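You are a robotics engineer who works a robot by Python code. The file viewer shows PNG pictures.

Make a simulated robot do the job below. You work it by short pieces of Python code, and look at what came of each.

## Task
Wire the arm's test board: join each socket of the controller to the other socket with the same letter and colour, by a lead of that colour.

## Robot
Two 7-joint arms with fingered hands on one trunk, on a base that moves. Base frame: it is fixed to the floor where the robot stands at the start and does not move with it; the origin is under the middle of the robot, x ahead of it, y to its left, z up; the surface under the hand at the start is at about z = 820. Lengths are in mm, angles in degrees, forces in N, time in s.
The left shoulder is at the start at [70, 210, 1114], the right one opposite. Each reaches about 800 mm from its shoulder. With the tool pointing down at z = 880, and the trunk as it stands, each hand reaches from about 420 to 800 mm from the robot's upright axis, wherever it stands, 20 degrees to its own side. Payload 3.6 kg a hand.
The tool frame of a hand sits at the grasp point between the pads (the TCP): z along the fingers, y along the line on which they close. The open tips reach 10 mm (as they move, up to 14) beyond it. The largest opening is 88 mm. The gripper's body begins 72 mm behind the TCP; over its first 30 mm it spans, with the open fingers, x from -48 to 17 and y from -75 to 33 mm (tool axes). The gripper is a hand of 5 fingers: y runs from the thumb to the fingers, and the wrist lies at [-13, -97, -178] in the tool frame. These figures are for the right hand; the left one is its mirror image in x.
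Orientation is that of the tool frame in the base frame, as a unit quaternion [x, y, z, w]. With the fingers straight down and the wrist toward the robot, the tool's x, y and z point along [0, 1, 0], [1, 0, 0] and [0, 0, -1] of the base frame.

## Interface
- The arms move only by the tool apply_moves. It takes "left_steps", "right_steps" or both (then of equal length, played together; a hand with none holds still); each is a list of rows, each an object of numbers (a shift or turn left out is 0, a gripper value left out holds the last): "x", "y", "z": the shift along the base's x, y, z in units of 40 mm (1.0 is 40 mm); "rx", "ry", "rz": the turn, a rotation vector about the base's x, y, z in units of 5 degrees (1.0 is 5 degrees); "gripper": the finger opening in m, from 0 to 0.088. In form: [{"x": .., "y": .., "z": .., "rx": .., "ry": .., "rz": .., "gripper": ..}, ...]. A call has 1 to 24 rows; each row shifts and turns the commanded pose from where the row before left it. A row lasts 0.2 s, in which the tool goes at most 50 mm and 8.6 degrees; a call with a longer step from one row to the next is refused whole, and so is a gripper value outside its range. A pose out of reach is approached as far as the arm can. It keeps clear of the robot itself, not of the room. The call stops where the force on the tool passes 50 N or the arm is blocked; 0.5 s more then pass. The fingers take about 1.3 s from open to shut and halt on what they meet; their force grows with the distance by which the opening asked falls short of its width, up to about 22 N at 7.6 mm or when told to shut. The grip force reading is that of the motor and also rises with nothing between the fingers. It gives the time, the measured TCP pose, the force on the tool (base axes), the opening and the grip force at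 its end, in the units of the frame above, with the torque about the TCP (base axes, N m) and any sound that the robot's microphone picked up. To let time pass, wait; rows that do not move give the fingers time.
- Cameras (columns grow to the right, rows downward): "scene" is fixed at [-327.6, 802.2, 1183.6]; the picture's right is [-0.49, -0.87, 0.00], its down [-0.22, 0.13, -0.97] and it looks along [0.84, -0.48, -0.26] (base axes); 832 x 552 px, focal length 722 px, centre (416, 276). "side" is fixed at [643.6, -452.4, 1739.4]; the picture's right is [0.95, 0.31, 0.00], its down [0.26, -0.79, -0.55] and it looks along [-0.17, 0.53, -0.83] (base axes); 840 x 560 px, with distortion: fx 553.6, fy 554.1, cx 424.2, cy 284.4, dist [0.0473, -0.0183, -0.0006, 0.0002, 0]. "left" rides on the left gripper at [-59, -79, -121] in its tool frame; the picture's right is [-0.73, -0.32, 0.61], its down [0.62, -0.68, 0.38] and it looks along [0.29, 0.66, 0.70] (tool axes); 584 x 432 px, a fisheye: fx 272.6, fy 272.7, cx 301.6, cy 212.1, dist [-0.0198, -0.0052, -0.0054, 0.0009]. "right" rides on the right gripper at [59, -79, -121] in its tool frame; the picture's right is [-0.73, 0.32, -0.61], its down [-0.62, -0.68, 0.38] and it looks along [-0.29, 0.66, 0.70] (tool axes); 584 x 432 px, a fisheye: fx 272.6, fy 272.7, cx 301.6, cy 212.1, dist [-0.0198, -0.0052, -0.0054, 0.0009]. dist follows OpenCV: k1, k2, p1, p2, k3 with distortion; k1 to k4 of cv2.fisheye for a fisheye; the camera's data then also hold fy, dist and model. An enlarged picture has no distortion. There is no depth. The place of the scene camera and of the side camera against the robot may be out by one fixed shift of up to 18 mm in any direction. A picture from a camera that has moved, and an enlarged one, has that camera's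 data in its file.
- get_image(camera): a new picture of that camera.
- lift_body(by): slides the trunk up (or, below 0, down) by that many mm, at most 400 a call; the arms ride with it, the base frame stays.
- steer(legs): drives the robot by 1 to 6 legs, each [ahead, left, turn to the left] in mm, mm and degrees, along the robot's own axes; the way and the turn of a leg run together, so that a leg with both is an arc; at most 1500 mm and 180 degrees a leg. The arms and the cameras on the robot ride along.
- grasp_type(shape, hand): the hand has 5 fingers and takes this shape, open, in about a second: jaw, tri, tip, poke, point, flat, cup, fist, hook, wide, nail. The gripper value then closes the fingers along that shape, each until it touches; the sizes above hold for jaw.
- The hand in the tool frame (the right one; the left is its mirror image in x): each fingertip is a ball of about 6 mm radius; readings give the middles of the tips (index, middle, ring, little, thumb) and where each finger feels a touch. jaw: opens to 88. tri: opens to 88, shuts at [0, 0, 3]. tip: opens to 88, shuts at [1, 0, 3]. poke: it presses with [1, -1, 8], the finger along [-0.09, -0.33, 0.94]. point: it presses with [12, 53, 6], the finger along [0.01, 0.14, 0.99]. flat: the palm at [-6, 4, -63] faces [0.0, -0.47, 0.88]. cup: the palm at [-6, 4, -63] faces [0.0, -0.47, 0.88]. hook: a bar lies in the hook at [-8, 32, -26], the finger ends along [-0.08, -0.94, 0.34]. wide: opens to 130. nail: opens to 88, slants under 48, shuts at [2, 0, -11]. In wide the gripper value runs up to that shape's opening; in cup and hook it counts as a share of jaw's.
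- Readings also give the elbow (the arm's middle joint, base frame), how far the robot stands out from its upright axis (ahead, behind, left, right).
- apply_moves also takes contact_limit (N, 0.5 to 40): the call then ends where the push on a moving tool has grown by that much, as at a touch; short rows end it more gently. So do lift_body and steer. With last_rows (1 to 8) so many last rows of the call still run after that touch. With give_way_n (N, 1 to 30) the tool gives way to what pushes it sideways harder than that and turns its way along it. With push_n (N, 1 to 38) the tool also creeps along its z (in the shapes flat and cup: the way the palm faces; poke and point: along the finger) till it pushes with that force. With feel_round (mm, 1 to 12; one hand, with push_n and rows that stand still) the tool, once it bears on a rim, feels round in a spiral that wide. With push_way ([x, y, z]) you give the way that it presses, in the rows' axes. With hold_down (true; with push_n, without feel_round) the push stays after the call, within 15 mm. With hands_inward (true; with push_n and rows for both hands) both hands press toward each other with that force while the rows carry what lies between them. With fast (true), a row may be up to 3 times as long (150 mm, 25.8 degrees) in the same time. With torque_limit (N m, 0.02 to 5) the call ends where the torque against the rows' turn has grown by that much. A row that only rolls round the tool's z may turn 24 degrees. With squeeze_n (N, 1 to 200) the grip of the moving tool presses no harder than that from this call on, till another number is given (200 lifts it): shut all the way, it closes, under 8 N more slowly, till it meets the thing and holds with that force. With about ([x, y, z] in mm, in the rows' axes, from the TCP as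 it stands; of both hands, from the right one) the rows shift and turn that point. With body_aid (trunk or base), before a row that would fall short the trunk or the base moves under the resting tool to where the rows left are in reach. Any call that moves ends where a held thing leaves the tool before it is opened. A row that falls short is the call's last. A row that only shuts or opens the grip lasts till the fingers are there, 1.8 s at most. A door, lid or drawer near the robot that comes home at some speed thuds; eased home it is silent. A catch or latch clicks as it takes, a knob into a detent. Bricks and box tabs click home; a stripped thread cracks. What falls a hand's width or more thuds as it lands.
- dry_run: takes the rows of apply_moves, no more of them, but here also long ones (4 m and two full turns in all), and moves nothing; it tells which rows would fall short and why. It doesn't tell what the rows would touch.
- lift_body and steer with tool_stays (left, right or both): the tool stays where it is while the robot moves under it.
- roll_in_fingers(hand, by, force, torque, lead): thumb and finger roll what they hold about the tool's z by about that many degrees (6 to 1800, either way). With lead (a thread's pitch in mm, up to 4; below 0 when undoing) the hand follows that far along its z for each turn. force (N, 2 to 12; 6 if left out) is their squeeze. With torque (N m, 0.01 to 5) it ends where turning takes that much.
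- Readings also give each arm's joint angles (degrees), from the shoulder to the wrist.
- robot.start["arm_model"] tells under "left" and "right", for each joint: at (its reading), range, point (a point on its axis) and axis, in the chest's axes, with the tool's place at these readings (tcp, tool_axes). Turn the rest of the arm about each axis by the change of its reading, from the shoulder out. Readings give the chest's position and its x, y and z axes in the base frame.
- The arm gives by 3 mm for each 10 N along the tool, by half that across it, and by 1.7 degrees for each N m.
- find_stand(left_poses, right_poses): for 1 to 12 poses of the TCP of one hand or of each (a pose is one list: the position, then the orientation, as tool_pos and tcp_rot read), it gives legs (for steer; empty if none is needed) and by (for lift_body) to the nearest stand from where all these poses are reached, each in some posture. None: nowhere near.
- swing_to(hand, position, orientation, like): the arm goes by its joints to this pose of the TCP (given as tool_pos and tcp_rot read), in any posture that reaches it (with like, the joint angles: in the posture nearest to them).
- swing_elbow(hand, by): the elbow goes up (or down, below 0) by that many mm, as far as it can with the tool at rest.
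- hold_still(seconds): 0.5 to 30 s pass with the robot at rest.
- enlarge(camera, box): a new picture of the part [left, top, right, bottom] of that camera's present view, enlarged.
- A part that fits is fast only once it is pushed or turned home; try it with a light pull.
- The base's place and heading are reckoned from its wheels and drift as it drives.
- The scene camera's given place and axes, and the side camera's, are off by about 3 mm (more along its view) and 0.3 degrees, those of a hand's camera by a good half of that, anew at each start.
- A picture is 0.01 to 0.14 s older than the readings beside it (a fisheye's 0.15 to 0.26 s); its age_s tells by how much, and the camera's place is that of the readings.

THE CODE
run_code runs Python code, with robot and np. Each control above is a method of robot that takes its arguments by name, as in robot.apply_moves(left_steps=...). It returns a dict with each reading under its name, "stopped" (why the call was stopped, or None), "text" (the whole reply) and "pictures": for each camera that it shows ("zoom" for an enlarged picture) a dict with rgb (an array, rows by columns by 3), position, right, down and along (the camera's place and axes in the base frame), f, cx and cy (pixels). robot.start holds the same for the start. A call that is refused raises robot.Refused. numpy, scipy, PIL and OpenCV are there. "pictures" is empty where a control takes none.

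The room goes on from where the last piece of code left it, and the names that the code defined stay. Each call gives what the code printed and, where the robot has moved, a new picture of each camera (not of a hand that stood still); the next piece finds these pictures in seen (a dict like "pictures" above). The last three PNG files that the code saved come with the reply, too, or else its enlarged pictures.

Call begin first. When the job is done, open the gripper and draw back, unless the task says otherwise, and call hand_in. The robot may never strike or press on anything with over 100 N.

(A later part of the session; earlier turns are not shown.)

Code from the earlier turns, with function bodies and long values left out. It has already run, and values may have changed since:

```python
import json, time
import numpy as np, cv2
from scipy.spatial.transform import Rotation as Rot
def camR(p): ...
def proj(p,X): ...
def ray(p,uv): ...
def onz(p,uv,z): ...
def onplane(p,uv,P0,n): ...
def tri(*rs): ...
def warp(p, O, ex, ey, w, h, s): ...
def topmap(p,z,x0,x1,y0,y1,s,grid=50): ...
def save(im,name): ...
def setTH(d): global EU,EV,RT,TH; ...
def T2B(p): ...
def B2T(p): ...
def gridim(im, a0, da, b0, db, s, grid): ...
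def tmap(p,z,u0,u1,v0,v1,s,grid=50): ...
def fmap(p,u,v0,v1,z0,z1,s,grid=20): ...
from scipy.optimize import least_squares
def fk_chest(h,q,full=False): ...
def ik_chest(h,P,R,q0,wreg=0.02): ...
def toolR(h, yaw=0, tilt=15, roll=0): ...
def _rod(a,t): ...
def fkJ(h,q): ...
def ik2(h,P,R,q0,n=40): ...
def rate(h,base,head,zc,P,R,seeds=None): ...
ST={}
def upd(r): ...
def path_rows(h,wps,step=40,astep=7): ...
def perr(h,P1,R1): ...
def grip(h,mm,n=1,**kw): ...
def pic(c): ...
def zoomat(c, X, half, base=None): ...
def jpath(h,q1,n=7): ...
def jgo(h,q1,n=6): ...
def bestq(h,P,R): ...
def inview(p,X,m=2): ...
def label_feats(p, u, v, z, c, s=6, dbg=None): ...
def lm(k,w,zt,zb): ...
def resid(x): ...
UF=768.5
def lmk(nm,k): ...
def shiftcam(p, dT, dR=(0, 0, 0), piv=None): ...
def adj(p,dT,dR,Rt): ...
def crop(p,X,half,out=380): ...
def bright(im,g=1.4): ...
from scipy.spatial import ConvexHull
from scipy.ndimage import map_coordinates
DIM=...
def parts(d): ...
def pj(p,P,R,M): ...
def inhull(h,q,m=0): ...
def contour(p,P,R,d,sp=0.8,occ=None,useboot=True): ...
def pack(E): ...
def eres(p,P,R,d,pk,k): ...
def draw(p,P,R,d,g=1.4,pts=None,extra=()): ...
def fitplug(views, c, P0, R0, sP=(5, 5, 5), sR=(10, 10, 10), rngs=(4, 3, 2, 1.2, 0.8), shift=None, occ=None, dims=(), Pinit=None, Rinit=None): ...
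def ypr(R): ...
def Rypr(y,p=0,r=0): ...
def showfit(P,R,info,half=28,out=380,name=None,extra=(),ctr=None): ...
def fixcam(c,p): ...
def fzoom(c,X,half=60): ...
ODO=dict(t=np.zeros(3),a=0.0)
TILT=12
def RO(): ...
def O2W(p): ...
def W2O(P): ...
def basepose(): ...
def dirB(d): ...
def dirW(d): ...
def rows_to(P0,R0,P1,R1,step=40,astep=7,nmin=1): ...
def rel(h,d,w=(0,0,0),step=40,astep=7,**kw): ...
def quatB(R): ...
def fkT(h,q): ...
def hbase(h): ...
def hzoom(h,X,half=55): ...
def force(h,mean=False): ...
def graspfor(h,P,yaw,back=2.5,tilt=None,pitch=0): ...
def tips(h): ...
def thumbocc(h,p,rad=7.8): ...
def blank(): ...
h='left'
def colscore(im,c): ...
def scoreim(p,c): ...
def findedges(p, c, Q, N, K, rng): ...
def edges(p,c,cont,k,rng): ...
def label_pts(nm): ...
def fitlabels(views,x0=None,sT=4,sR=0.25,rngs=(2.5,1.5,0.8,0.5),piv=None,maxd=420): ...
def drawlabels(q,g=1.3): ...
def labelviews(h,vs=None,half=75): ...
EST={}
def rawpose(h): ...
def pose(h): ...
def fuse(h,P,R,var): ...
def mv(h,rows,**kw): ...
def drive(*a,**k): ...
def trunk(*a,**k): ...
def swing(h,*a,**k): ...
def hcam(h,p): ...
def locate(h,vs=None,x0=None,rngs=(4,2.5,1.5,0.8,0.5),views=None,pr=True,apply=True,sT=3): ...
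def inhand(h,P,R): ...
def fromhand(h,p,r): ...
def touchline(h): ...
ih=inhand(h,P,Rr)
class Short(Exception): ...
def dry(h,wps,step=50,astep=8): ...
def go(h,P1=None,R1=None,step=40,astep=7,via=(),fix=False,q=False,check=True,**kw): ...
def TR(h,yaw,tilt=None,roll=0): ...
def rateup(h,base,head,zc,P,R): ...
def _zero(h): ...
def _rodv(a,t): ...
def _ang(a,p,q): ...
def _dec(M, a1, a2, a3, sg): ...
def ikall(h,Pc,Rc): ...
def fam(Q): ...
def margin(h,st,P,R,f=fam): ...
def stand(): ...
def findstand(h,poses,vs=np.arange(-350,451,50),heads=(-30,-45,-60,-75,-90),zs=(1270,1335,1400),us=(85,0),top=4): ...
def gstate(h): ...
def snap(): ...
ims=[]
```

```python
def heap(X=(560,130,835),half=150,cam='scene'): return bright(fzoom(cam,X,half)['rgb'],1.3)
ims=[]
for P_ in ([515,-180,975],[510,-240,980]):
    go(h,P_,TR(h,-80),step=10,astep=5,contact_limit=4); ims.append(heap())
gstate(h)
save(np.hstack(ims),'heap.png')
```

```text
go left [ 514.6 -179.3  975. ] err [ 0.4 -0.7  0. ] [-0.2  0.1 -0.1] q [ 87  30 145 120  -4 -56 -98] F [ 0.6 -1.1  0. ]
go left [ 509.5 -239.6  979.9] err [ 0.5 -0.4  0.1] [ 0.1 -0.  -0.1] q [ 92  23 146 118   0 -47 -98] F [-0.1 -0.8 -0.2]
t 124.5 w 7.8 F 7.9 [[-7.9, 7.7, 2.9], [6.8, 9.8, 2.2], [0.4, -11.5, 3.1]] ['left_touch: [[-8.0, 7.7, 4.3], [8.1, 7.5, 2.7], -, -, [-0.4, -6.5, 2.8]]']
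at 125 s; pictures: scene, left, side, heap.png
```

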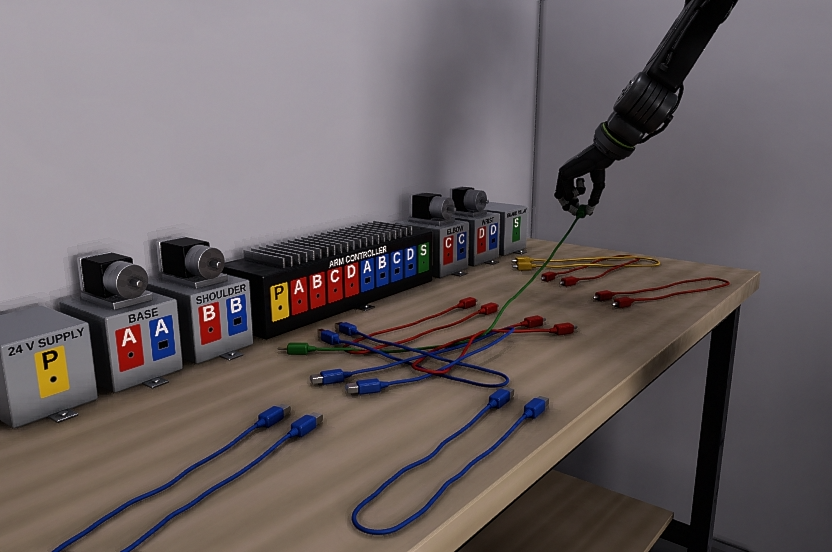

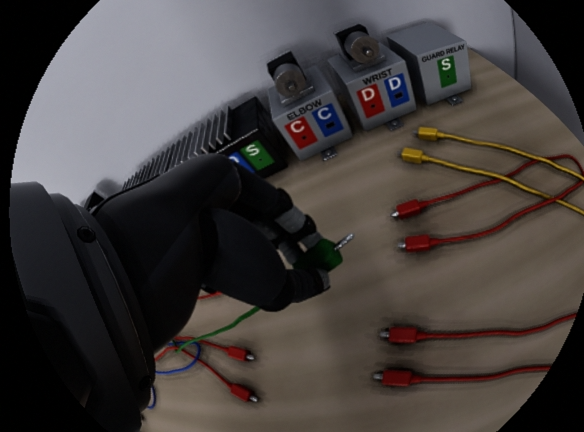

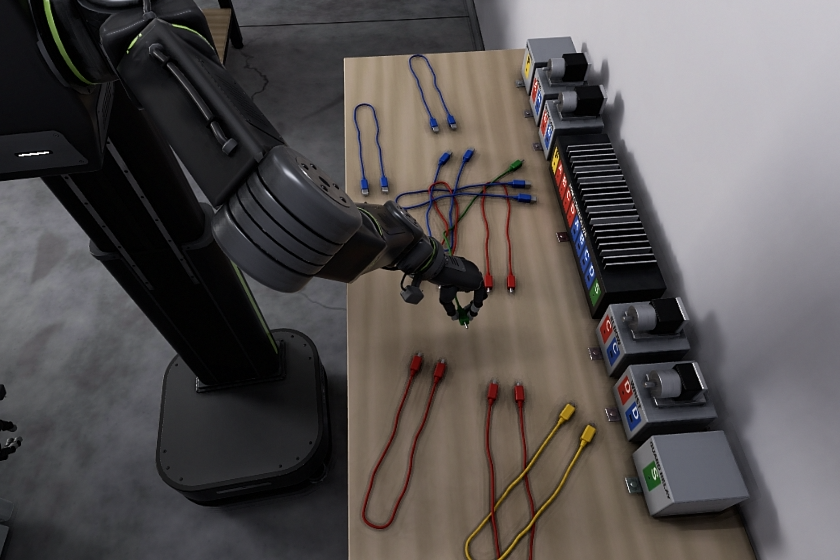

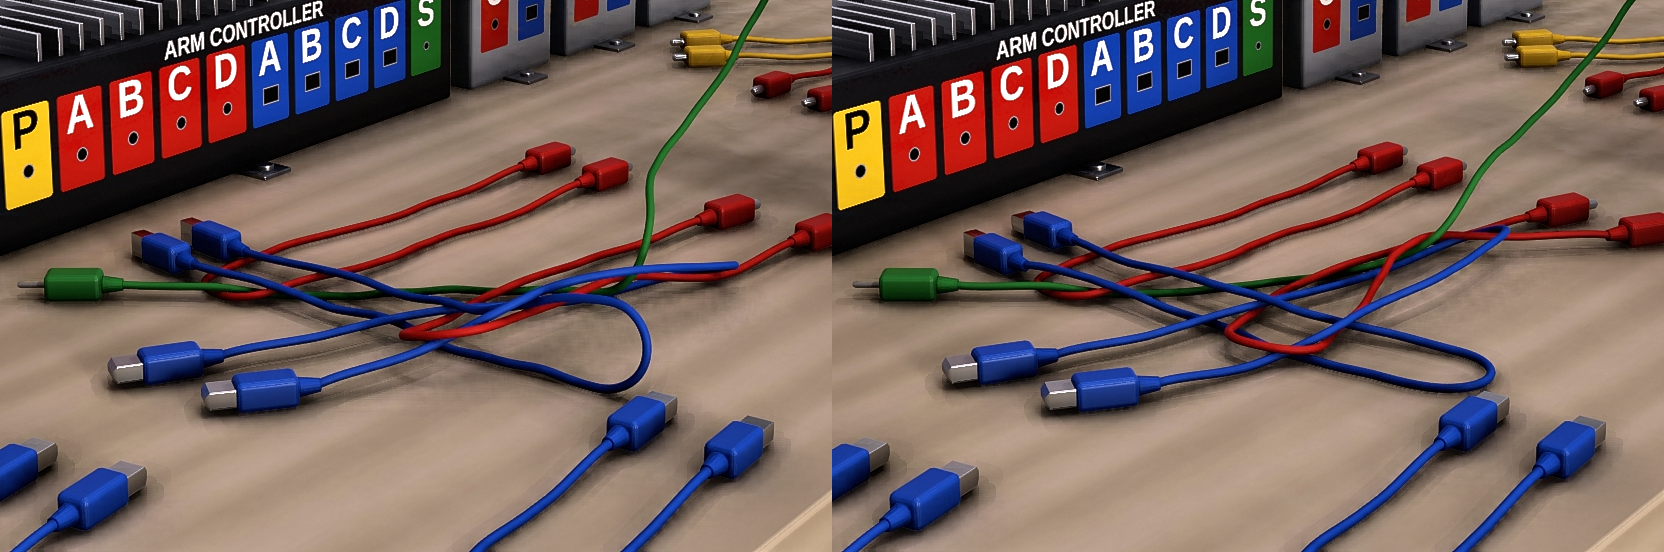

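```python
ims=[]
for P_ in ([495,-320,950],[480,-390,930]):
    go(h,P_,TR(h,-90),step=10,astep=5,contact_limit=4); ims.append(heap())
gstate(h)
save(np.hstack(ims),'heap.png')
```

```text
go left [ 495.3 -320.6  949.6] err [-0.3  0.6  0.4] [ 0.1 -0.  -0. ] q [ 85   8 143 110  -1 -41 -89] F [ 0.4 -0.7  0. ]
go left [ 480.  -389.9  929.5] err [ 0.  -0.1  0.5] [ 0.1 -0.  -0. ] q [ 84   2 145  99   4 -28 -89] F [ 0.1  0.4 -0.8]
t 132.1 w 7.8 F 8.5 [[-7.2, 8.1, 3.9], [6.8, 9.8, 2.2], [0.2, -11.5, 2.2]] ['left_touch: [[-7.4, 7.3, 3.8], [7.1, 7.7, 3.6], -, -, [-0.8, -6.5, 3.1]]']
at 132 s; pictures: scene, left, side, heap.png
```

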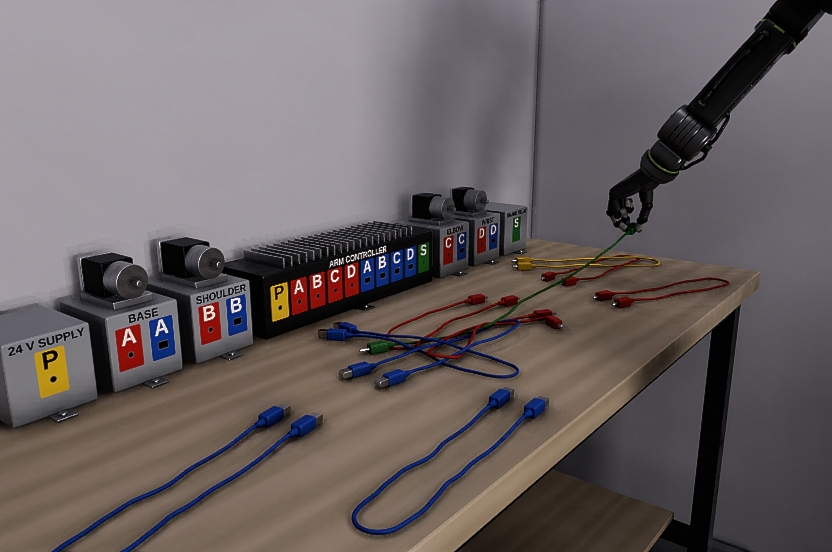

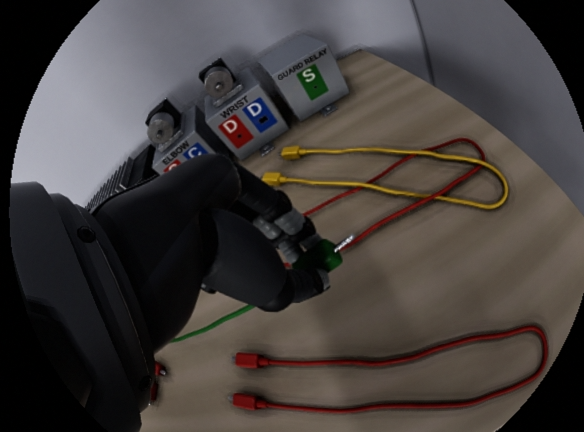

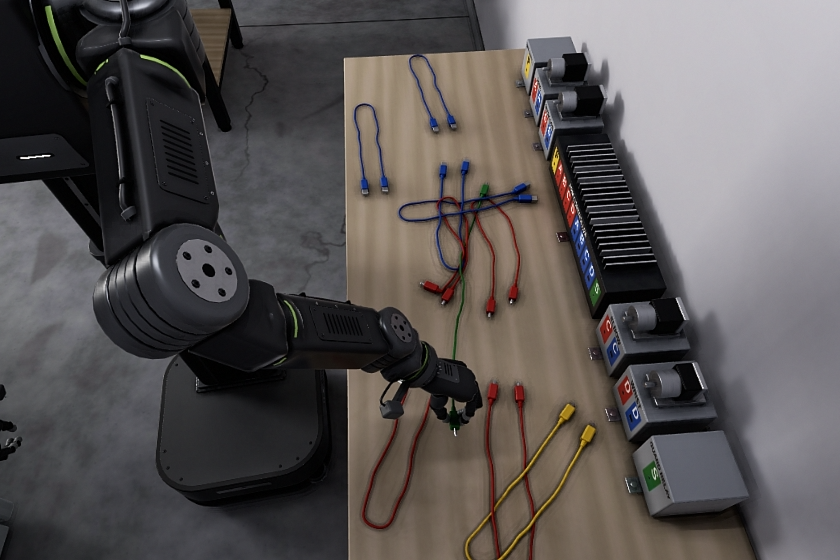

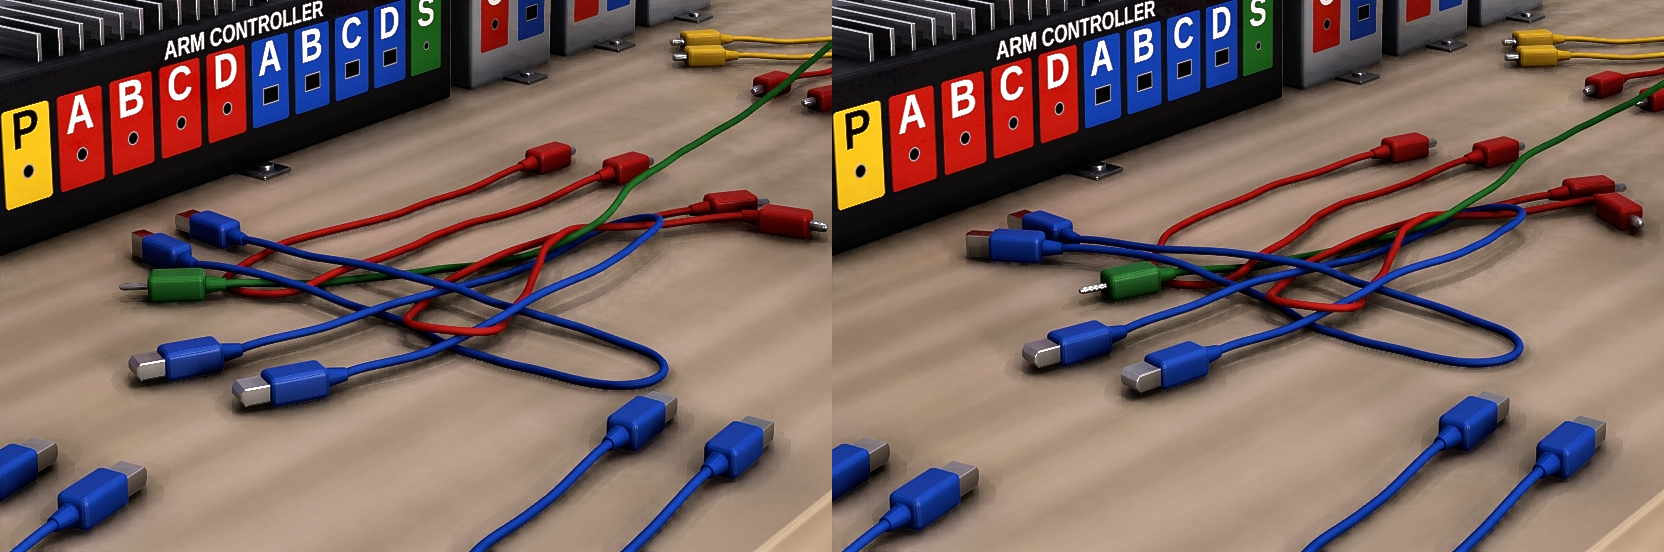

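```python
go(h,[515,-375,850],TR(h,-90),step=10)
x,info,vw=locate(h,vs=(-250,-380),apply=False,rngs=(10,6,4,2.5,1.5,.8,.5),sT=8)
r=rel(h,[0,0,-24],step=1.2,contact_limit=2)
print(pose(h)[0],force(h))
grip(h,24,n=2)
rel(h,[0,0,12],step=6)
Pg=pose(h)[0]; Pg[2]=829.5; Pg[1]-=2
vs=[fzoom('scene',Pg,50),fzoom('side',Pg,50),hzoom(h,Pg,55)]
save(np.hstack([bright(crop(q,Pg,35,450)['rgb']) for q in vs]),'fit.png')
```

```text
go left [ 515.2 -375.   849.9] err [-0.2 -0.   0.1] [0. 0. 0.] q [ 68   9 146  78   7 -24 -88] F [ 0.9 -0.3 -0.3]
locate [-3.89  4.39  1.6  -0.19  0.26  0.07] {'n': 231, 'tot': 343, 'med': 0.076, 'labs': ['dCb', 'dCr', 'dDb', 'dDr', 'dS'], 'sd': array([0.33, 0.49, 0.78, 0.04, 0.18, 0.11])}
STOPPED: stopped in row 13 (left hand): the force on the tool changed by as much as was asked; the commanded pose now lies on the row's line, as far along as t
[ 515.51 -374.77  836.5 ] [-0.05 -0.63  0.9 ]
at 140 s; pictures: scene, left, side, fit.png
```

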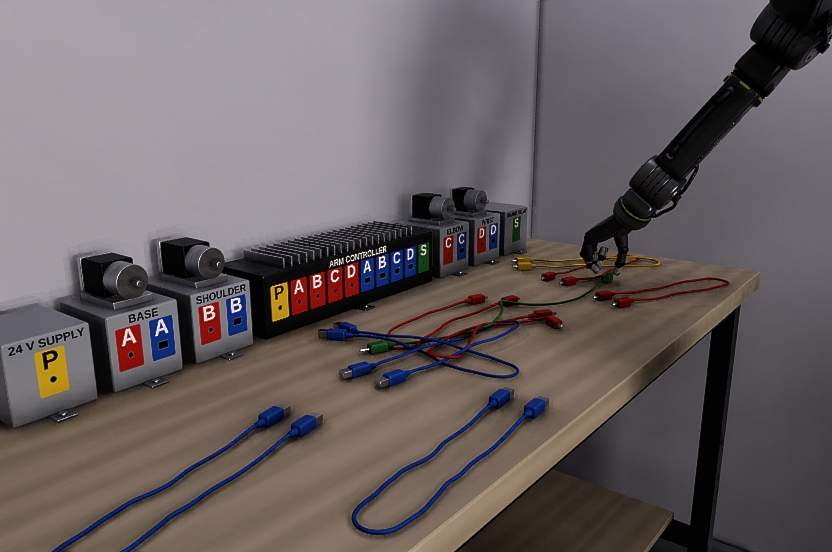

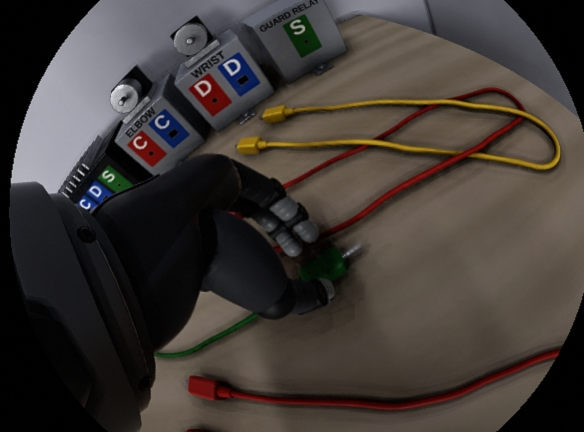

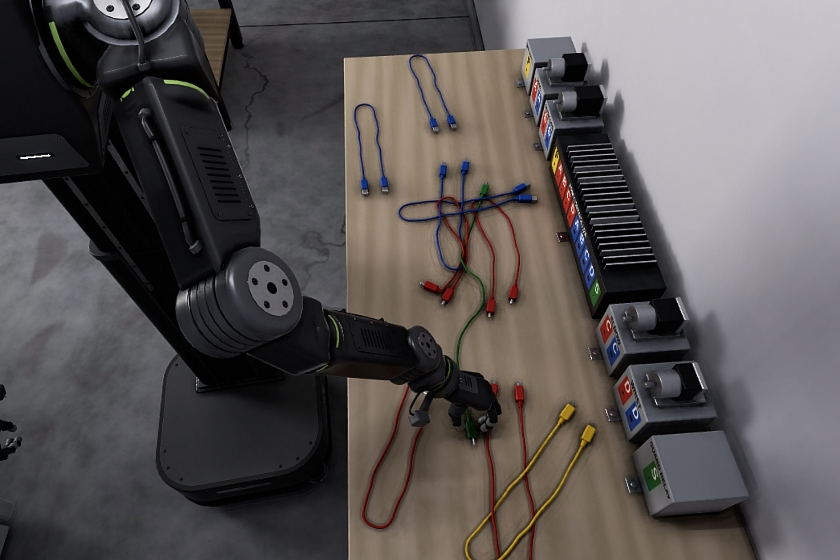

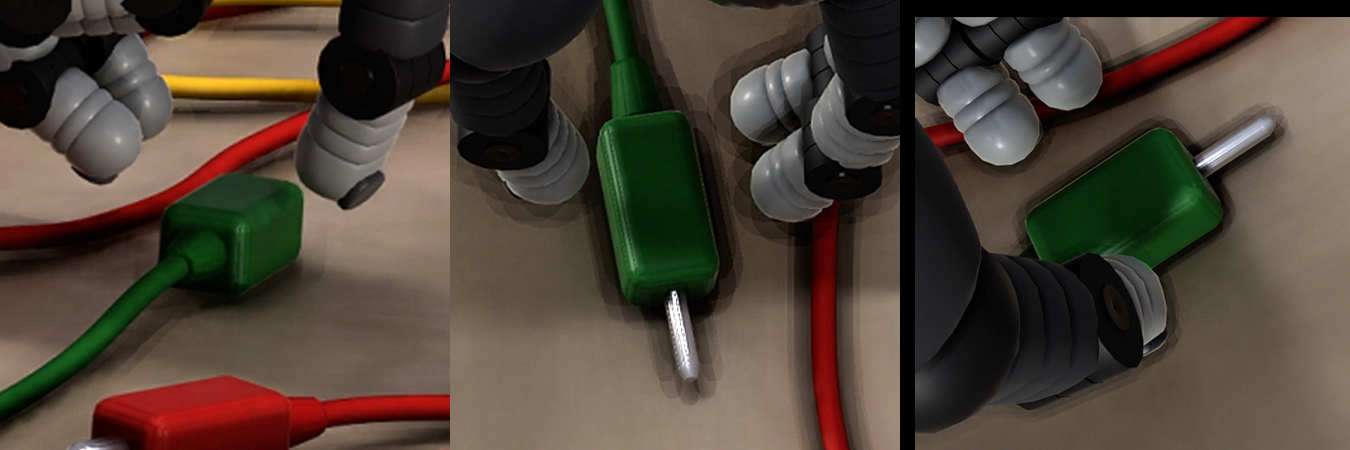

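```python
lib14=r'''
def pincontour(p,P,R,d,k,occ=None,sp=0.6):
    ps=parts(d); uv=[pj(p,P,R,m) for m in ps]; hs=[ConvexHull(u) for u in uv]
    vs=hs[2].vertices; U=uv[2][vs]; U2=np.roll(U,-1,0); ln=np.linalg.norm(U2-U,axis=1); cs=np.r_[0,np.cumsum(ln)]
    s=np.arange(0,cs[-1],sp*k); e=np.searchsorted(cs,s,side='right')-1; t=(s-cs[e])/ln[e]
    q=U[e]+(U2[e]-U[e])*t[:,None]; dn=(U2[e]-U[e])/ln[e][:,None]; n=np.c_[dn[:,1],-dn[:,0]]
    M=ps[2][vs[e]]*(1-t[:,None])+ps[2][np.roll(vs,-1)[e]]*t[:,None]
    front=((B2T(p['position'])-P)@R[:,0])>d['L']/2
    ok=(M[:,0]>d['L']/2+1.0)
    if not front: ok&=~inhull(hs[0],q,0.6*k)
    ok&=((M@R.T+P)[:,0]<UF-0.5)
    if occ is not None: ok&=~occ(q)
    return [(2,vs[e[i]],np.roll(vs,-1)[e[i]],t[i],q[i],n[i]) for i in np.flatnonzero(ok)]
def featim(p):
    if 'scF' not in p:
        f=cv2.GaussianBlur(p['rgb'].astype(np.float32),(0,0),1.0); s=f.sum(2)+20
        p['scF']=np.stack([0.22*np.log(s),2.2*(f[...,0]-f[...,2])/s,2.2*(f[...,1]-0.5*(f[...,0]+f[...,2]))/s],-1)
    return p['scF']
def pinedges(p,cont,k,rng):
    F=featim(p); H,W=F.shape[:2]; res=[]; ds=np.arange(-int(rng*k*2)-4,int(rng*k*2)+5)*0.5
    for it in cont:
        q,n=it[4],it[5]
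        if not(4<q[0]<W-4 and 4<q[1]<H-4): continue
        t=np.array([-n[1],n[0]]); a=0
        for o in (-1.5,0,1.5):
            xy=q+o*t+ds[:,None]*n-0.5; a=a+np.stack([map_coordinates(F[...,c],[xy[:,1],xy[:,0]],order=1,mode='nearest') for c in range(3)],1)/3
        g=np.linalg.norm(a[4:]-a[:-4],axis=1); dd=ds[2:-2]
        pk=np.flatnonzero((g[1:-1]>=g[:-2])&(g[1:-1]>=g[2:])&(g[1:-1]>0.045))+1
        if len(pk)==0: continue
        sc=np.minimum(g[pk],0.16)*np.exp(-0.5*(dd[pk]/(0.9*rng*k))**2); i=pk[np.argmax(sc)]
        den=g[i-1]-2*g[i]+g[i+1]; off=0.25*(g[i-1]-g[i+1])/den if den<0 else 0
        res.append(it[:4]+(q+(dd[i]+off)*n,n))
    return res
def eres(p,P,R,d,pk,k):
    ps=parts(d); allp=np.vstack(ps); o=np.array([0,len(ps[0]),len(ps[0])+len(ps[1])])[pk[0]]; M=allp[o+pk[1]]*(1-pk[3][:,None])+allp[o+pk[2]]*pk[3][:,None]
    return ((pj(p,P,R,M)-pk[4])*pk[5]).sum(1)/k
def fitplug(views,c,P0,R0,sP=(5,5,5),sR=(10,10,10),rngs=(4,3,2,1.4,1.0,0.7,0.5),shift=None,occ=None,dims=(),Pinit=None,Rinit=None,pin=True):
    P0=np.asarray(P0,float); d0=dict(DIM[c]); nv=len(views); shift=np.array(shift if shift is not None else [0.3]*nv,float); sP=np.array(sP,float); sR=np.array(sR,float)
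    x=np.r_[np.zeros(6+2*nv),[d0[a] for a in dims]]
    if Pinit is not None: x[:3]=R0.T@(np.asarray(Pinit)-P0)
    if Rinit is not None: x[3:6]=np.degrees(Rot.from_matrix(R0.T@Rinit).as_rotvec())
    def un(x):
        d=dict(d0); d.update(zip(dims,x[6+2*nv:])); return P0+R0@x[:3],R0@Rot.from_rotvec(np.radians(x[3:6])).as_matrix(),d
    def sv(i,x):
        q=dict(views[i]); q['position']=q['position']+q['right']*x[6+2*i]+q['down']*x[7+2*i]; return q
    for p in views: scoreim(p,c); featim(p)
    for rng in rngs:
        P,R,d=un(x); D=[]
        for i,p in enumerate(views):
            q=sv(i,x); oc=None if occ is None else occ[i]; cont,k=contour(q,P,R,d,occ=oc); E=edges(q,c,cont,k,rng); nc=len(cont)
            if pin and rng<=2:
                c2=pincontour(q,P,R,d,k,oc); E+=pinedges(q,c2,k,min(rng,1.4)); nc+=len(c2)
            if len(E)>3: D.append((i,pack(E),k,nc))
        def f(x):
            P,R,d=un(x); r=[eres(sv(i,x),P,R,d,pk,k) for i,pk,k,_ in D]; r=np.concatenate(r) if r else np.zeros(0)
            sc=0.15*rng+0.05; r=np.sign(r)*np.sqrt(np.log1p((r/sc)**2))*sc/0.35
            return np.r_[r,x[:3]/sP,x[3:6]/sR,x[6:6+2*nv]/np.repeat(shift,2),[(x[6+2*nv+j]-d0[a])/3 for j,a in enumerate(dims)]]
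        s=least_squares(f,x,max_nfev=8); x=s.x
    P,R,d=un(x); J=s.jac; cov=np.linalg.inv(J.T@J); n=[]
    for i,pk,k,nc in D:
        g=np.abs(eres(sv(i,x),P,R,d,pk,k))<0.25; n.append((i,int(g.sum()),int((g&(pk[0]==2)).sum()),nc))
    info=dict(n=n,score=sum(a[1] for a in n)-0.5*np.sum((x[:3]/sP)**2)-0.5*np.sum((x[3:6]/sR)**2),sd=np.sqrt(np.diag(cov))[:6],shift=x[6:6+2*nv],d=d,cov=cov[:6,:6],views=[sv(i,x) for i in range(nv)],pts={i:pk[4] for i,pk,k,_ in D})
    return P,R,info
def setodo(h,gain=1.0):
    P,R=pose(h); Pm,Rm=rawpose(h); a=gain*np.degrees(Rot.from_matrix(R@Rm.T).as_rotvec()[2])*0.6
    keep={k:list(v) for k,v in EST.items() if k==h}
    ODO['a']+=a; Pn,_=rawpose(h); ODO['t']=ODO['t']+(Pm+gain*(P-Pm))-Pn
    EST.clear(); EST.update(keep)
def relocate(h,vs=None):
    x,info,vw=locate(h,vs=vs,rngs=(12,8,5,3,2,1.2,.8,.5),sT=8)
    if x is not None and info['n']>=40: setodo(h)
    else: print('RELOCATE FAILED')
    return x,info,vw
def findplug(c,X,yaw,cams=('scene','side'),rolls=(0,),half=45,name='fit.png',sR=(25,10,15),pitch=0):
    X=np.array([X[0],X[1],X[2] if len(X)>2 else 829.5],float); vs=[]; sh=[]; oc=[]
    for cam in cams:
        if cam in ('left','right'): p=hzoom(cam,X,50); vs.append(p); sh.append(0.5); oc.append(thumbocc(cam,p))
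        else: vs.append(fzoom(cam,X,half)); sh.append(0.7); oc.append(None)
    best=None
    for r in rolls:
        P,R,inf=fitplug(vs,c,X,Rypr(yaw,pitch,r),sP=(8,8,3),sR=sR,shift=sh,occ=oc,rngs=(8,6,4,3,2,1.4,1,.7,.5))
        if best is None or inf['score']>best[2]['score']: best=(P,R,inf)
    P,R,inf=best; print('plug',P.round(1),ypr(R).round(1),inf['n'],inf['shift'].round(1))
    inf['im']=showfit(P,R,inf,half=30,out=340,name=name)
    return P,R,inf
'''
open('/workdir/lib14.py','w').write(lib14); exec(lib14)
relocate(h,vs=(-250,-380)); print(ODO,pose(h)[0])
t0=time.time()
P,Rr,inf=findplug('g',[512,-374,832],-85,cams=('scene','side','left'),pitch=10); print(time.time()-t0)
```

```text
locate [-4.32  5.75 -0.75 -0.29  0.27  0.05] {'n': 226, 'tot': 346, 'med': 0.052, 'labs': ['dCb', 'dCr', 'dDb', 'dDr', 'dS'], 'sd': array([0.44, 0.55, 0.81, 0.04, 0.19, 0.13])}
{'t': array([-4.42,  5.83,  1.96]), 'a': np.float64(0.02948449220467011)} [ 511.1  -369.36  848.36]
plug [ 512.1 -372.8  829.7] [-86.1  -2.1  -4.4] [(0, 39, 0, 92), (1, 110, 48, 155), (2, 78, 37, 121)] [ 0.1 -0.1 -0.8 -0.9  0.3 -0.5]
7.501474380493164
at 140 s; pictures: fit.png
```

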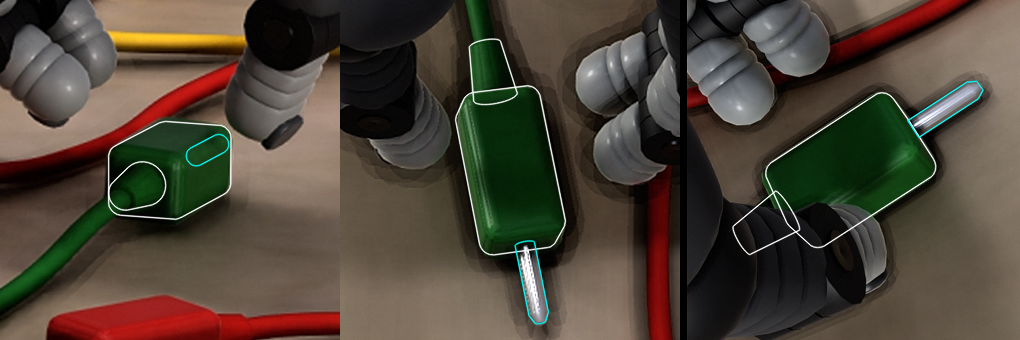

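```python
lib15=r'''
HELD={}
def setgrip(h,F,n=2): return grip(h,0,n=n,squeeze_n=F)
def pick(h,c,P,R,F=8,opening=26,side=0,hover=25,back=2.5,tilt=None,via=(),close=True,fwd=False):
    yaw,pit,rol=ypr(R); pit=pit if abs(pit)>5 else 0
    G,RG=graspfor(h,P,yaw,back=back,tilt=tilt,pitch=pit); lat=Rypr(yaw)[:,1]; G=G+side*lat
    if abs(ST[h+'_gripper_width']-opening)>3: grip(h,opening)
    go(h,G+[0,0,hover],RG,via=via,q=True)
    p=hzoom(h,P,50)
    P2,R2,inf=fitplug([p],c,P,R,sP=(5,5,0.8),sR=(2,2,4),shift=[0.01],occ=[thumbocc(h,p)],rngs=(6,4,3,2,1.2,.7))
    ims=[showfit(P2,R2,inf,half=30,out=340)]
    print('hover fit',(P2-P).round(1),ypr(R2).round(1),inf['n'])
    if not inf['n'] or inf['n'][0][1]<25: save(ims[0],'fit.png'); raise Short('poor hover fit')
    G,RG=graspfor(h,[P2[0],P2[1],P[2]],ypr(R2)[0],back=back,tilt=tilt,pitch=pit); G=G+side*lat
    go(h,G+[0,0,12],RG,step=15,q=True,check=False)
    r=go(h,G+[0,0,5],RG,step=4,q=True,check=False,contact_limit=3)
    if r['stopped']: save(ims[0],'fit.png'); raise Short('touched early')
    P0=pose(h)[0]
    r=rel(h,[0,0,-9 if P[2]<832 else -5],step=1,contact_limit=2)
    print('touch z',pose(h)[0][2].round(1),touchline(h))
    if r['stopped'] and pose(h)[0][2]>G[2]+4.5: save(ims[0],'fit.png'); raise Short('touched early')
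    if r['stopped']:
        EST[h]=[np.array([P0[0],P0[1],G[2]+0.3]),RG,0.3]
    p=hzoom(h,P,50)
    P3,R3,inf=fitplug([p],c,[P2[0],P2[1],P[2]],R2,sP=(4,4,0.5),sR=(2,2,3),shift=[0.01],occ=[thumbocc(h,p)],rngs=(4,3,2,1.2,.7,.5))
    ims.append(showfit(P3,R3,inf,half=30,out=340)); save(np.hstack(ims),'fit.png')
    G2,RG=graspfor(h,P3,ypr(R3)[0],back=back,tilt=tilt,pitch=pit); G2=G2+side*lat; G2[2]=pose(h)[0][2]+(0.7 if r['stopped'] else 0)
    print('low fit',(G2-pose(h)[0]).round(1),inf['n'])
    if np.linalg.norm(G2-pose(h)[0])>5: raise Short('low fit off')
    go(h,G2,RG,q=True,check=False)
    HELD[h]=dict(c=c,ih=inhand(h,P3,R3))
    if close:
        if side: rel(h,-side*lat*0.5)
        setgrip(h,F); gstate(h)
    return ims
def gstate(h):
    t=np.array(ST[h+'_fingertips'])[[0,1,4]]
    print('t',ST['time'],'w',ST[h+'_gripper_width'],'F',ST[h+'_finger_force'],t.tolist(),[s[len(h)+8:] for s in touchline(h)])
def measure(h,cams=('scene','side'),sP=(2,1.5,2),sR=(4,8,8),pr=True,out=340,half=30,rngs=(4,3,2,1.4,1,.7,.5),fs=1.0,extra=()):
    c=HELD[h]['c']; P,R=fromhand(h,*HELD[h]['ih']); p=hzoom(h,P+6*R[:,0],50)
    vs=[p]+[fzoom(cam,P,45) for cam in cams]
    P,R,inf=fitplug(vs,c,P,R,sP=sP,sR=sR,shift=[0.01]+[fs]*len(cams),occ=[thumbocc(h,p)]+[None]*len(cams),rngs=rngs)
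    HELD[h]['ih']=ih=inhand(h,P,R); Rn=toolR(h,0,TILT)
    if pr: print('held',P.round(1),ypr(R).round(1),'| in hand',(Rn@ih[0]).round(1),ypr(Rn@ih[1]).round(1),inf['n'],'sd',inf['sd'].round(1),inf['shift'][2:].round(1))
    inf['im']=showfit(P,R,inf,half=half,out=out,extra=extra,ctr=P+4*R[:,0])
    return P,R,inf
'''
open('/workdir/lib15.py','w').write(lib15); exec(lib15)
ims=pick(h,'g',P,Rr,F=8,hover=16)
rows=[]
rows.append(measure(h)[2]['im'])
rel(h,[0,0,35],step=7); gstate(h)
rows.append(measure(h)[2]['im'])
for F in (10,12):
    setgrip(h,F); upd(robot.hold_still(seconds=2)); gstate(h); measure(h,cams=('side',))
    upd(robot.hold_still(seconds=2)); gstate(h); rows.append(measure(h)[2]['im'])
setgrip(h,8)
save(np.vstack(rows),'held.png')
```

```text
hover fit [-2.4  0.8  0.1] [-85.7  -1.9  -4.7] [(0, 86, 36, 112)]
STOPPED: stopped in row 8 (left hand): the force on the tool changed by as much as was asked; the commanded pose now lies on the row's line, as far along as th
touch z 833.4 ['left_touch: [-, [11.1, 16.5, 10.5], -, -, -]']
low fit [-0.2 -1.1  0.7] [(0, 95, 39, 130)]
t 146.7 w 9.1 F 8.2 [[-7.4, 11.7, 2.9], [7.0, 11.1, 4.5], [-0.3, -11.4, 3.5]] ['[[-7.3, 8.5, 2.9], [7.4, 8.5, 4.5], -, -, [-0.2, -7.2, 4.0]]']
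held [ 510.  -372.9  829. ] [-81.8  -0.8  -4.2] | in hand [ 2.7  0.7 -5.6] [ 4.8 -0.8 -4.2] [(0, 72, 34, 115), (1, 10, 0, 101), (2, 81, 48, 152)] sd [0.1 0.5 0.6 1.5 0.8 0.3] [ 0.6  1.2 -2.3 -1.1]
t 148.3 w 10.5 F 7.9 [[-7.4, 11.7, 2.9], [7.0, 11.1, 4.5], [1.2, -12.4, 1.6]] ['[[-7.0, 7.9, 3.5], [6.5, 7.0, 5.2], -, -, [1.4, -8.6, 3.0]]']
held [ 510.4 -372.8  862.5] [-83.3  -0.9  -2.4] | in hand [ 2.5  1.1 -6.6] [ 3.3 -0.8 -2.5] [(0, 77, 46, 120), (1, 31, 0, 101), (2, 72, 39, 155)] sd [0.1 0.5 0.6 1.2 0.8 0.4] [ 1.4  0.9 -1.9 -1.2]
t 150.9 w 9.0 F 10.3 [[-7.4, 11.7, 2.9], [7.0, 11.1, 4.5], [0.5, -11.2, 3.0]] ['[[-7.4, 7.7, 3.2], [7.1, 8.6, 3.8], -, -, [1.1, -7.1, 2.5]]']
held [ 510.9 -372.7  861.6] [-84.1  -0.8  -4.5] | in hand [ 2.4  1.6 -7.6] [ 2.5 -0.7 -4.6] [(0, 88, 48, 116), (1, 69, 37, 152)] sd [0.1 0.6 0.9 1.9 0.8 0.4] [-1.9 -0.8]
t 152.9 w 9.1 F 10.0 [[-7.4, 11.7, 2.9], [7.0, 11.1, 4.5], [0.4, -10.8, 2.8]] ['[[-6.9, 8.0, 3.6], [7.0, 7.2, 4.4], -, -, [0.3, -7.0, 3.3]]']
held [ 510.9 -372.9  861.8] [-83.3  -0.7  -3.1] | in hand [ 2.6  1.5 -7.4] [ 3.3 -0.6 -3.2] [(0, 77, 46, 113), (1, 31, 0, 100), (2, 68, 37, 152)] sd [0.1 0.5 0.6 1.3 0.7 0.4] [ 1.3  1.4 -2.  -0.7]
t 155.4 w 10.2 F 11.8 [[-7.4, 11.7, 2.9], [7.0, 11.1, 2.7], [0.4, -10.8, 2.8]] ['[[-7.2, 8.2, 2.3], [7.2, 7.1, 3.2], -, -, [0.5, -6.7, 3.5]]']
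held [ 511.2 -372.9  861.4] [-83.   -0.8  -4.8] | in hand [ 2.6  1.8 -7.8] [ 3.7 -0.8 -4.9] [(0, 90, 47, 112), (1, 72, 40, 152)] sd [0.1 0.6 0.9 1.8 0.8 0.3] [-1.7 -0.6]
t 157.4 w 10.2 F 12.3 [[-7.4, 11.7, 2.9], [7.0, 11.1, 2.7], [0.4, -10.8, 2.8]] ['[[-6.8, 7.4, 3.1], [7.0, 7.1, 3.0], -, -, [0.2, -7.3, 3.7]]']
held [ 511.6 -372.4  860.5] [-80.  -12.4  -1. ] | in hand [ 2.2  2.3 -8.7] [  6.6 -12.4  -1.1] [(0, 49, 20, 117), (1, 34, 0, 104), (2, 56, 28, 160)] sd [0.2 0.4 0.6 0.9 0.3 0.3] [ 0.5  0.8 -1.1 -1.3]
at 158 s; pictures: scene, left, side, fit.png, held.png
```

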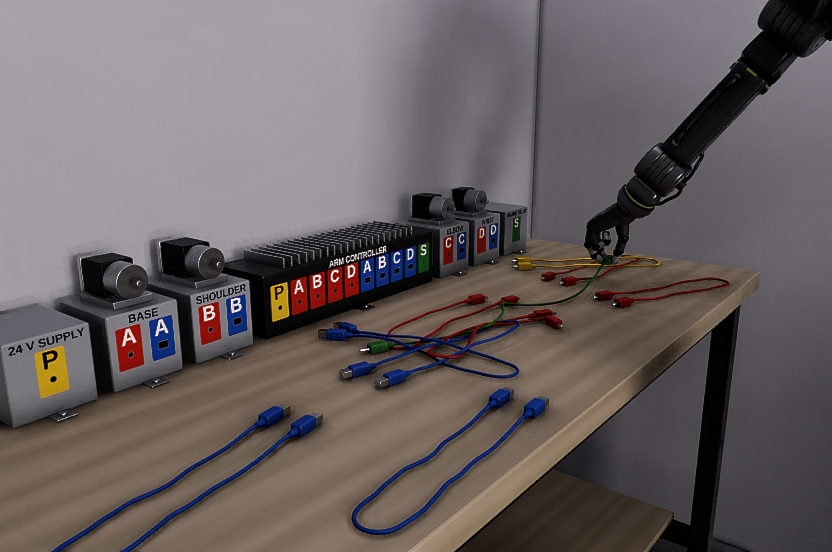

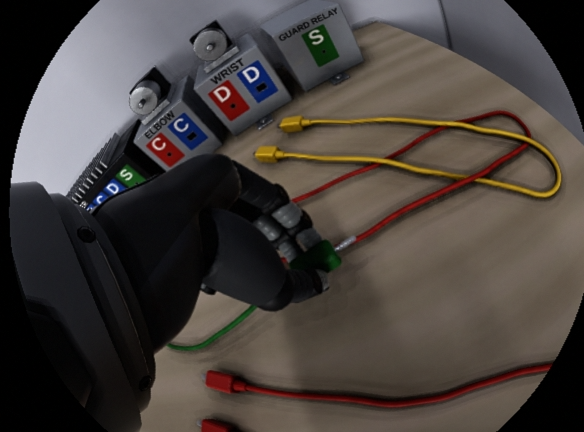

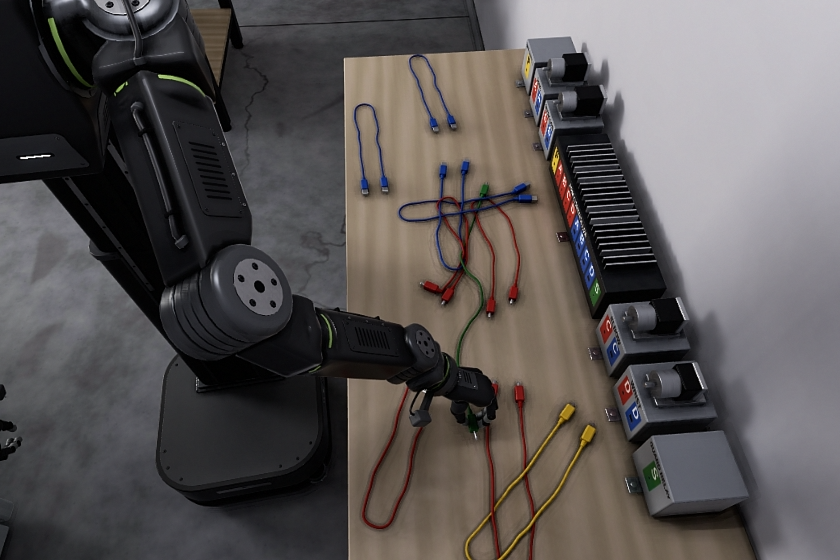

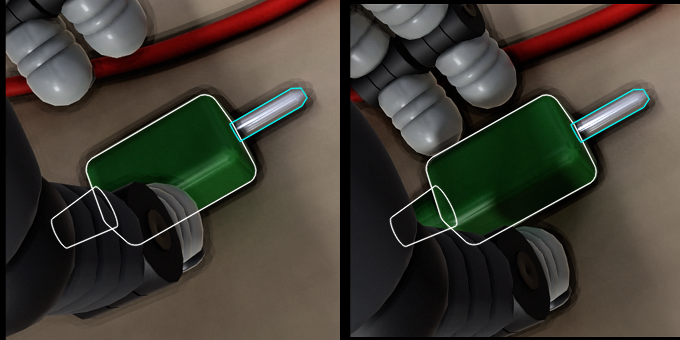

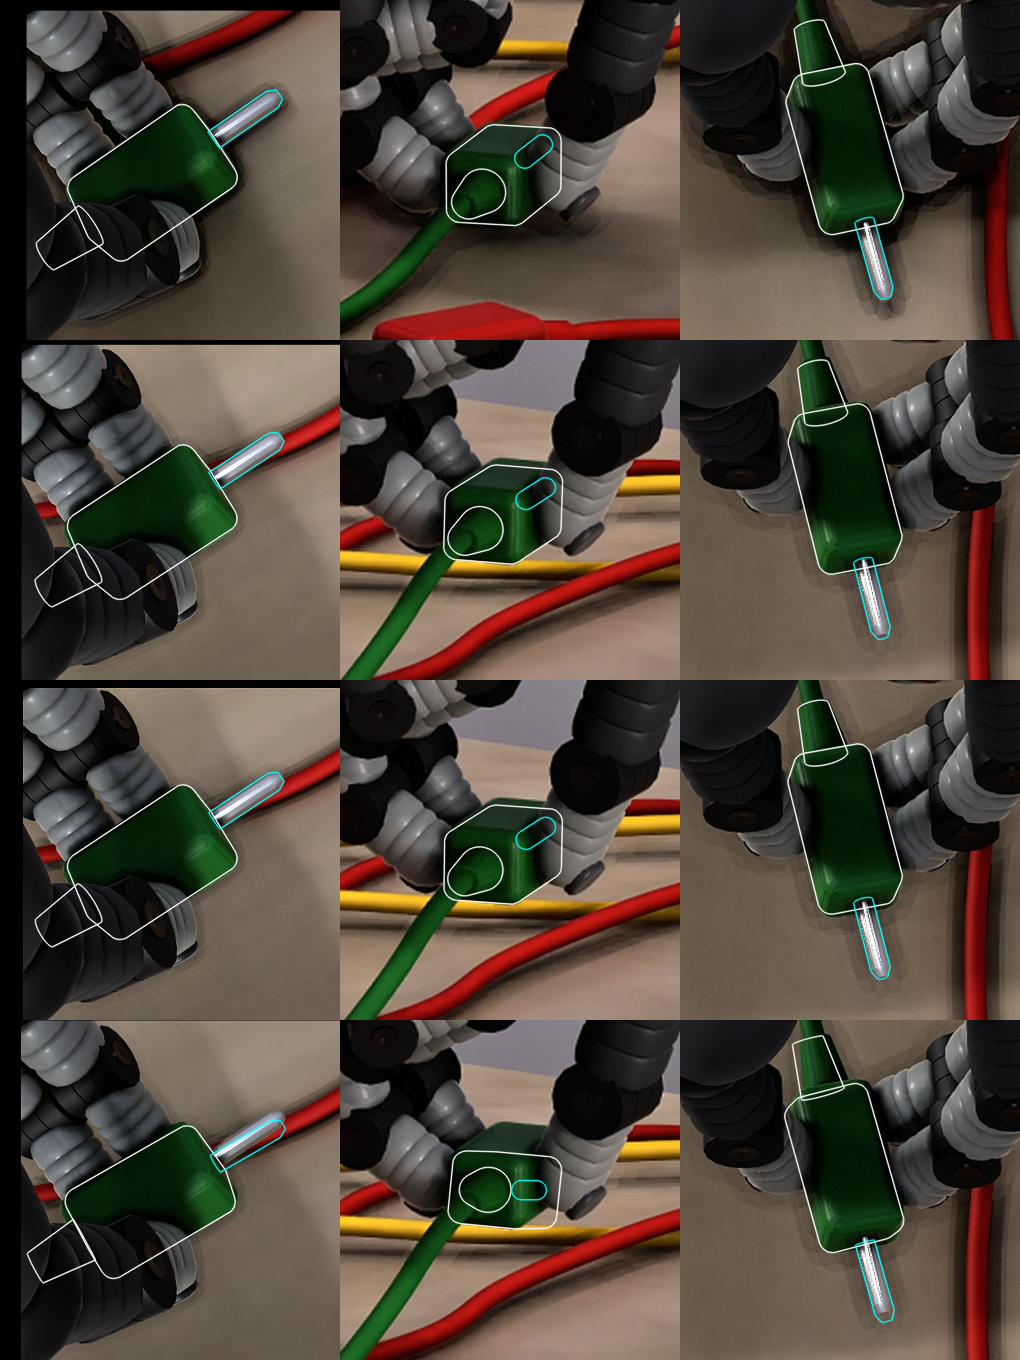

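```python
lib16=r'''
def edges(p,c,cont,k,rng):
    sc=scoreim(p,c); H,W=sc.shape; res=[]; w=max(4,int(round(0.45*k/0.5))); ds=np.arange(-int(rng*k*2)-w-1,int(rng*k*2)+w+2)*0.5
    if 'scR' not in p: p['scR']=cv2.GaussianBlur(p['rgb'].astype(np.float32),(0,0),0.8)
    rgb=p['scR']
    for it in cont:
        q,n=it[4],it[5]
        if not(4<q[0]<W-4 and 4<q[1]<H-4): continue
        t=np.array([-n[1],n[0]]); xy=q+ds[:,None]*n-0.5; a=0
        for o in (-1.5,0,1.5): a=a+map_coordinates(sc,[xy[:,1]+o*t[1],xy[:,0]+o*t[0]],order=1,mode='nearest')/3
        a=np.clip(a,0,0.8); ai=a[:-2*w]; ao=a[2*w:]; g=(ai-ao); dd=ds[w:-w]
        g2=np.convolve(-np.diff(a,append=a[-1]),np.hanning(2*w+1),'valid')
        pk=np.flatnonzero((g2[1:-1]>=g2[:-2])&(g2[1:-1]>g2[2:])&(g[1:-1]>0.16)&(ao[1:-1]<0.22+0.15*ai[1:-1]))+1
        if len(pk)==0: continue
        i=pk[np.argmax(np.minimum(g[pk],0.35)*np.exp(-0.5*(dd[pk]/(0.9*rng*k))**2))]; d0=dd[i]
        pts=xy[i:i+2*w+1]; C=np.stack([map_coordinates(rgb[...,ch],[pts[:,1],pts[:,0]],order=1,mode='nearest') for ch in range(3)],1)
        d=C[0]-C[-1]
        if np.linalg.norm(d)>10:
            seg=(C-C[-1])@d/(d@d); jj=np.flatnonzero((seg[:-1]>=.5)&(seg[1:]<.5))
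            if len(jj): m=jj[np.argmin(np.abs(jj-w))]; d0=ds[i+m]+0.5*(seg[m]-.5)/(seg[m]-seg[m+1])
        res.append(it[:4]+(q+d0*n,n))
    return res
def measure(h,cams=('scene','side'),sP=(2,0.7,1.0),sR=(4,8,8),pr=True,out=340,half=30,fs=1.0,extra=(),starts=((4,3,2,1.4,1,.7,.5),(1.4,1,.7,.5)),views=None):
    H=HELD[h]; c=H['c']; H.setdefault('ih0',H['ih']); P,R=fromhand(h,*H['ih']); P0,R0=fromhand(h,*H['ih0'])
    vs=views or [hzoom(h,P+6*R[:,0],50)]+[fzoom(cam,P,45) for cam in cams]; best=None
    for rngs in starts:
        o=fitplug(vs,c,P0,R0,sP=sP,sR=sR,shift=[0.01]+[fs]*(len(vs)-1),occ=[thumbocc(h,vs[0])]+[None]*(len(vs)-1),rngs=rngs,Pinit=P,Rinit=R)
        if best is None or o[2]['score']>best[2]['score']: best=o
    P,R,inf=best; H['ih']=ih=inhand(h,P,R); Rn=toolR(h,0,TILT); inf['raw']=vs
    if pr: print('held',P.round(1),ypr(R).round(1),'| in hand',(Rn@ih[0]).round(1),ypr(Rn@ih[1]).round(1),inf['n'],'sd',inf['sd'].round(1),inf['shift'][2:].round(1))
    inf['im']=showfit(P,R,inf,half=half,out=out,extra=extra,ctr=P+4*R[:,0])
    return P,R,inf
'''
open('/workdir/lib16.py','w').write(lib16); exec(lib16)
Rn=toolR(h,0,TILT)
HELD[h]['ih0']=(Rn.T@np.array([2.5,0,-5.0]),Rn.T@Rypr(0)); HELD[h]['ih']=HELD[h]['ih0']
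t0=time.time()
a=measure(h,cams=())[2]; print(time.time()-t0)
b=measure(h,fs=1.5)[2]
# joint size fit
P,Rr=fromhand(h,*HELD[h]['ih'])
o=fitplug(b['raw'],'g',P,Rr,shift=[.01,2,2],sP=(1,.3,.3),occ=[thumbocc(h,b['raw'][0]),None,None],dims=('L','W','H','r','Lp','pr'),rngs=(1,.7,.5,.4)); print({k:round(float(v),2) for k,v in o[2]['d'].items()},o[2]['n'],ypr(o[1]))
for nm,X,yaw,c in (('B2b',[393,197,829.5],-86.3,'b'),('R4b',[470,-258,829.5],70,'r'),('Y',[688,-352,829.5],45,'y')):
    P,Rr,inf=findplug(c,X,yaw,name=None)
    o=fitplug(inf['views'],c,P,Rr,shift=[1,1],sR=(1,1,3),dims=('L','W','H','r','Lp')+(('pw','ph') if c=='b' else ('pr',)),rngs=(2,2,1.4,1,.7,.5,.4)); print({k:round(float(v),2) for k,v in o[2]['d'].items()},o[2]['n'])
    b[nm]=showfit(*o,half=30,out=255)
save(np.vstack([b['im'],np.hstack([b['B2b'],b['R4b']]),np.hstack([b['Y'],cv2.resize(a['im'],(255,255)),np.zeros((255,255,3),np.uint8)])]),'held.png')
```

```text
held [ 508.9 -372.5  864.3] [-83.5  -1.5  -1.6] | in hand [ 2.1 -0.4 -4.8] [ 3.2 -1.4 -1.7] [(0, 96, 45, 119)] sd [0.1 0.3 0.5 2.9 3.9 2.5] []
2.269477605819702
held [ 509.3 -372.5  863.4] [-85.3   3.   -1. ] | in hand [ 2.2 -0.  -5.8] [ 1.3  3.1 -1.1] [(0, 72, 43, 118), (1, 55, 0, 83), (2, 64, 25, 153)] sd [0.1 0.3 0.6 1.1 0.4 0.2] [ 2.1  0.7 -3.3 -1.4]
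{'L': 27.61, 'W': 14.65, 'H': 13.05, 'r': 2.47, 'Lp': 13.88, 'pr': 1.76} [(0, 95, 44, 118), (1, 46, 0, 90), (2, 25, 20, 156)] [-85.99   2.67  -1.16]
plug [393.6 197.8 828.9] [-86.3   0.3  -2.1] [(0, 74, 33, 112), (1, 108, 47, 142)] [ 0.1 -0.  -0.1 -0.1]
{'L': 27.3, 'W': 14.6, 'H': 13.6, 'r': 2.62, 'Lp': 12.98, 'pw': 11.44, 'ph': 8.75} [(0, 97, 35, 112), (1, 125, 47, 143)]
plug [ 465.  -249.7  832.6] [ 62.7  -0.6 -19.7] [(0, 68, 14, 122), (1, 7, 7, 127)] [0.1 0.2 0.2 0. ]
{'L': 28.12, 'W': 14.41, 'H': 13.46, 'r': 2.65, 'Lp': 10.47, 'pr': 2.75} [(0, 72, 13, 125), (1, 6, 6, 132)]
plug [ 677.7 -358.4  832.5] [44.7 10.1 -4.4] [(0, 23, 16, 139), (1, 81, 8, 137)] [-0.   0.2  0.1 -0. ]
{'L': 28.62, 'W': 14.72, 'H': 11.53, 'r': 2.98, 'Lp': 7.33, 'pr': 2.82} [(0, 20, 13, 144), (1, 104, 17, 135)]
at 158 s; pictures: held.png
```

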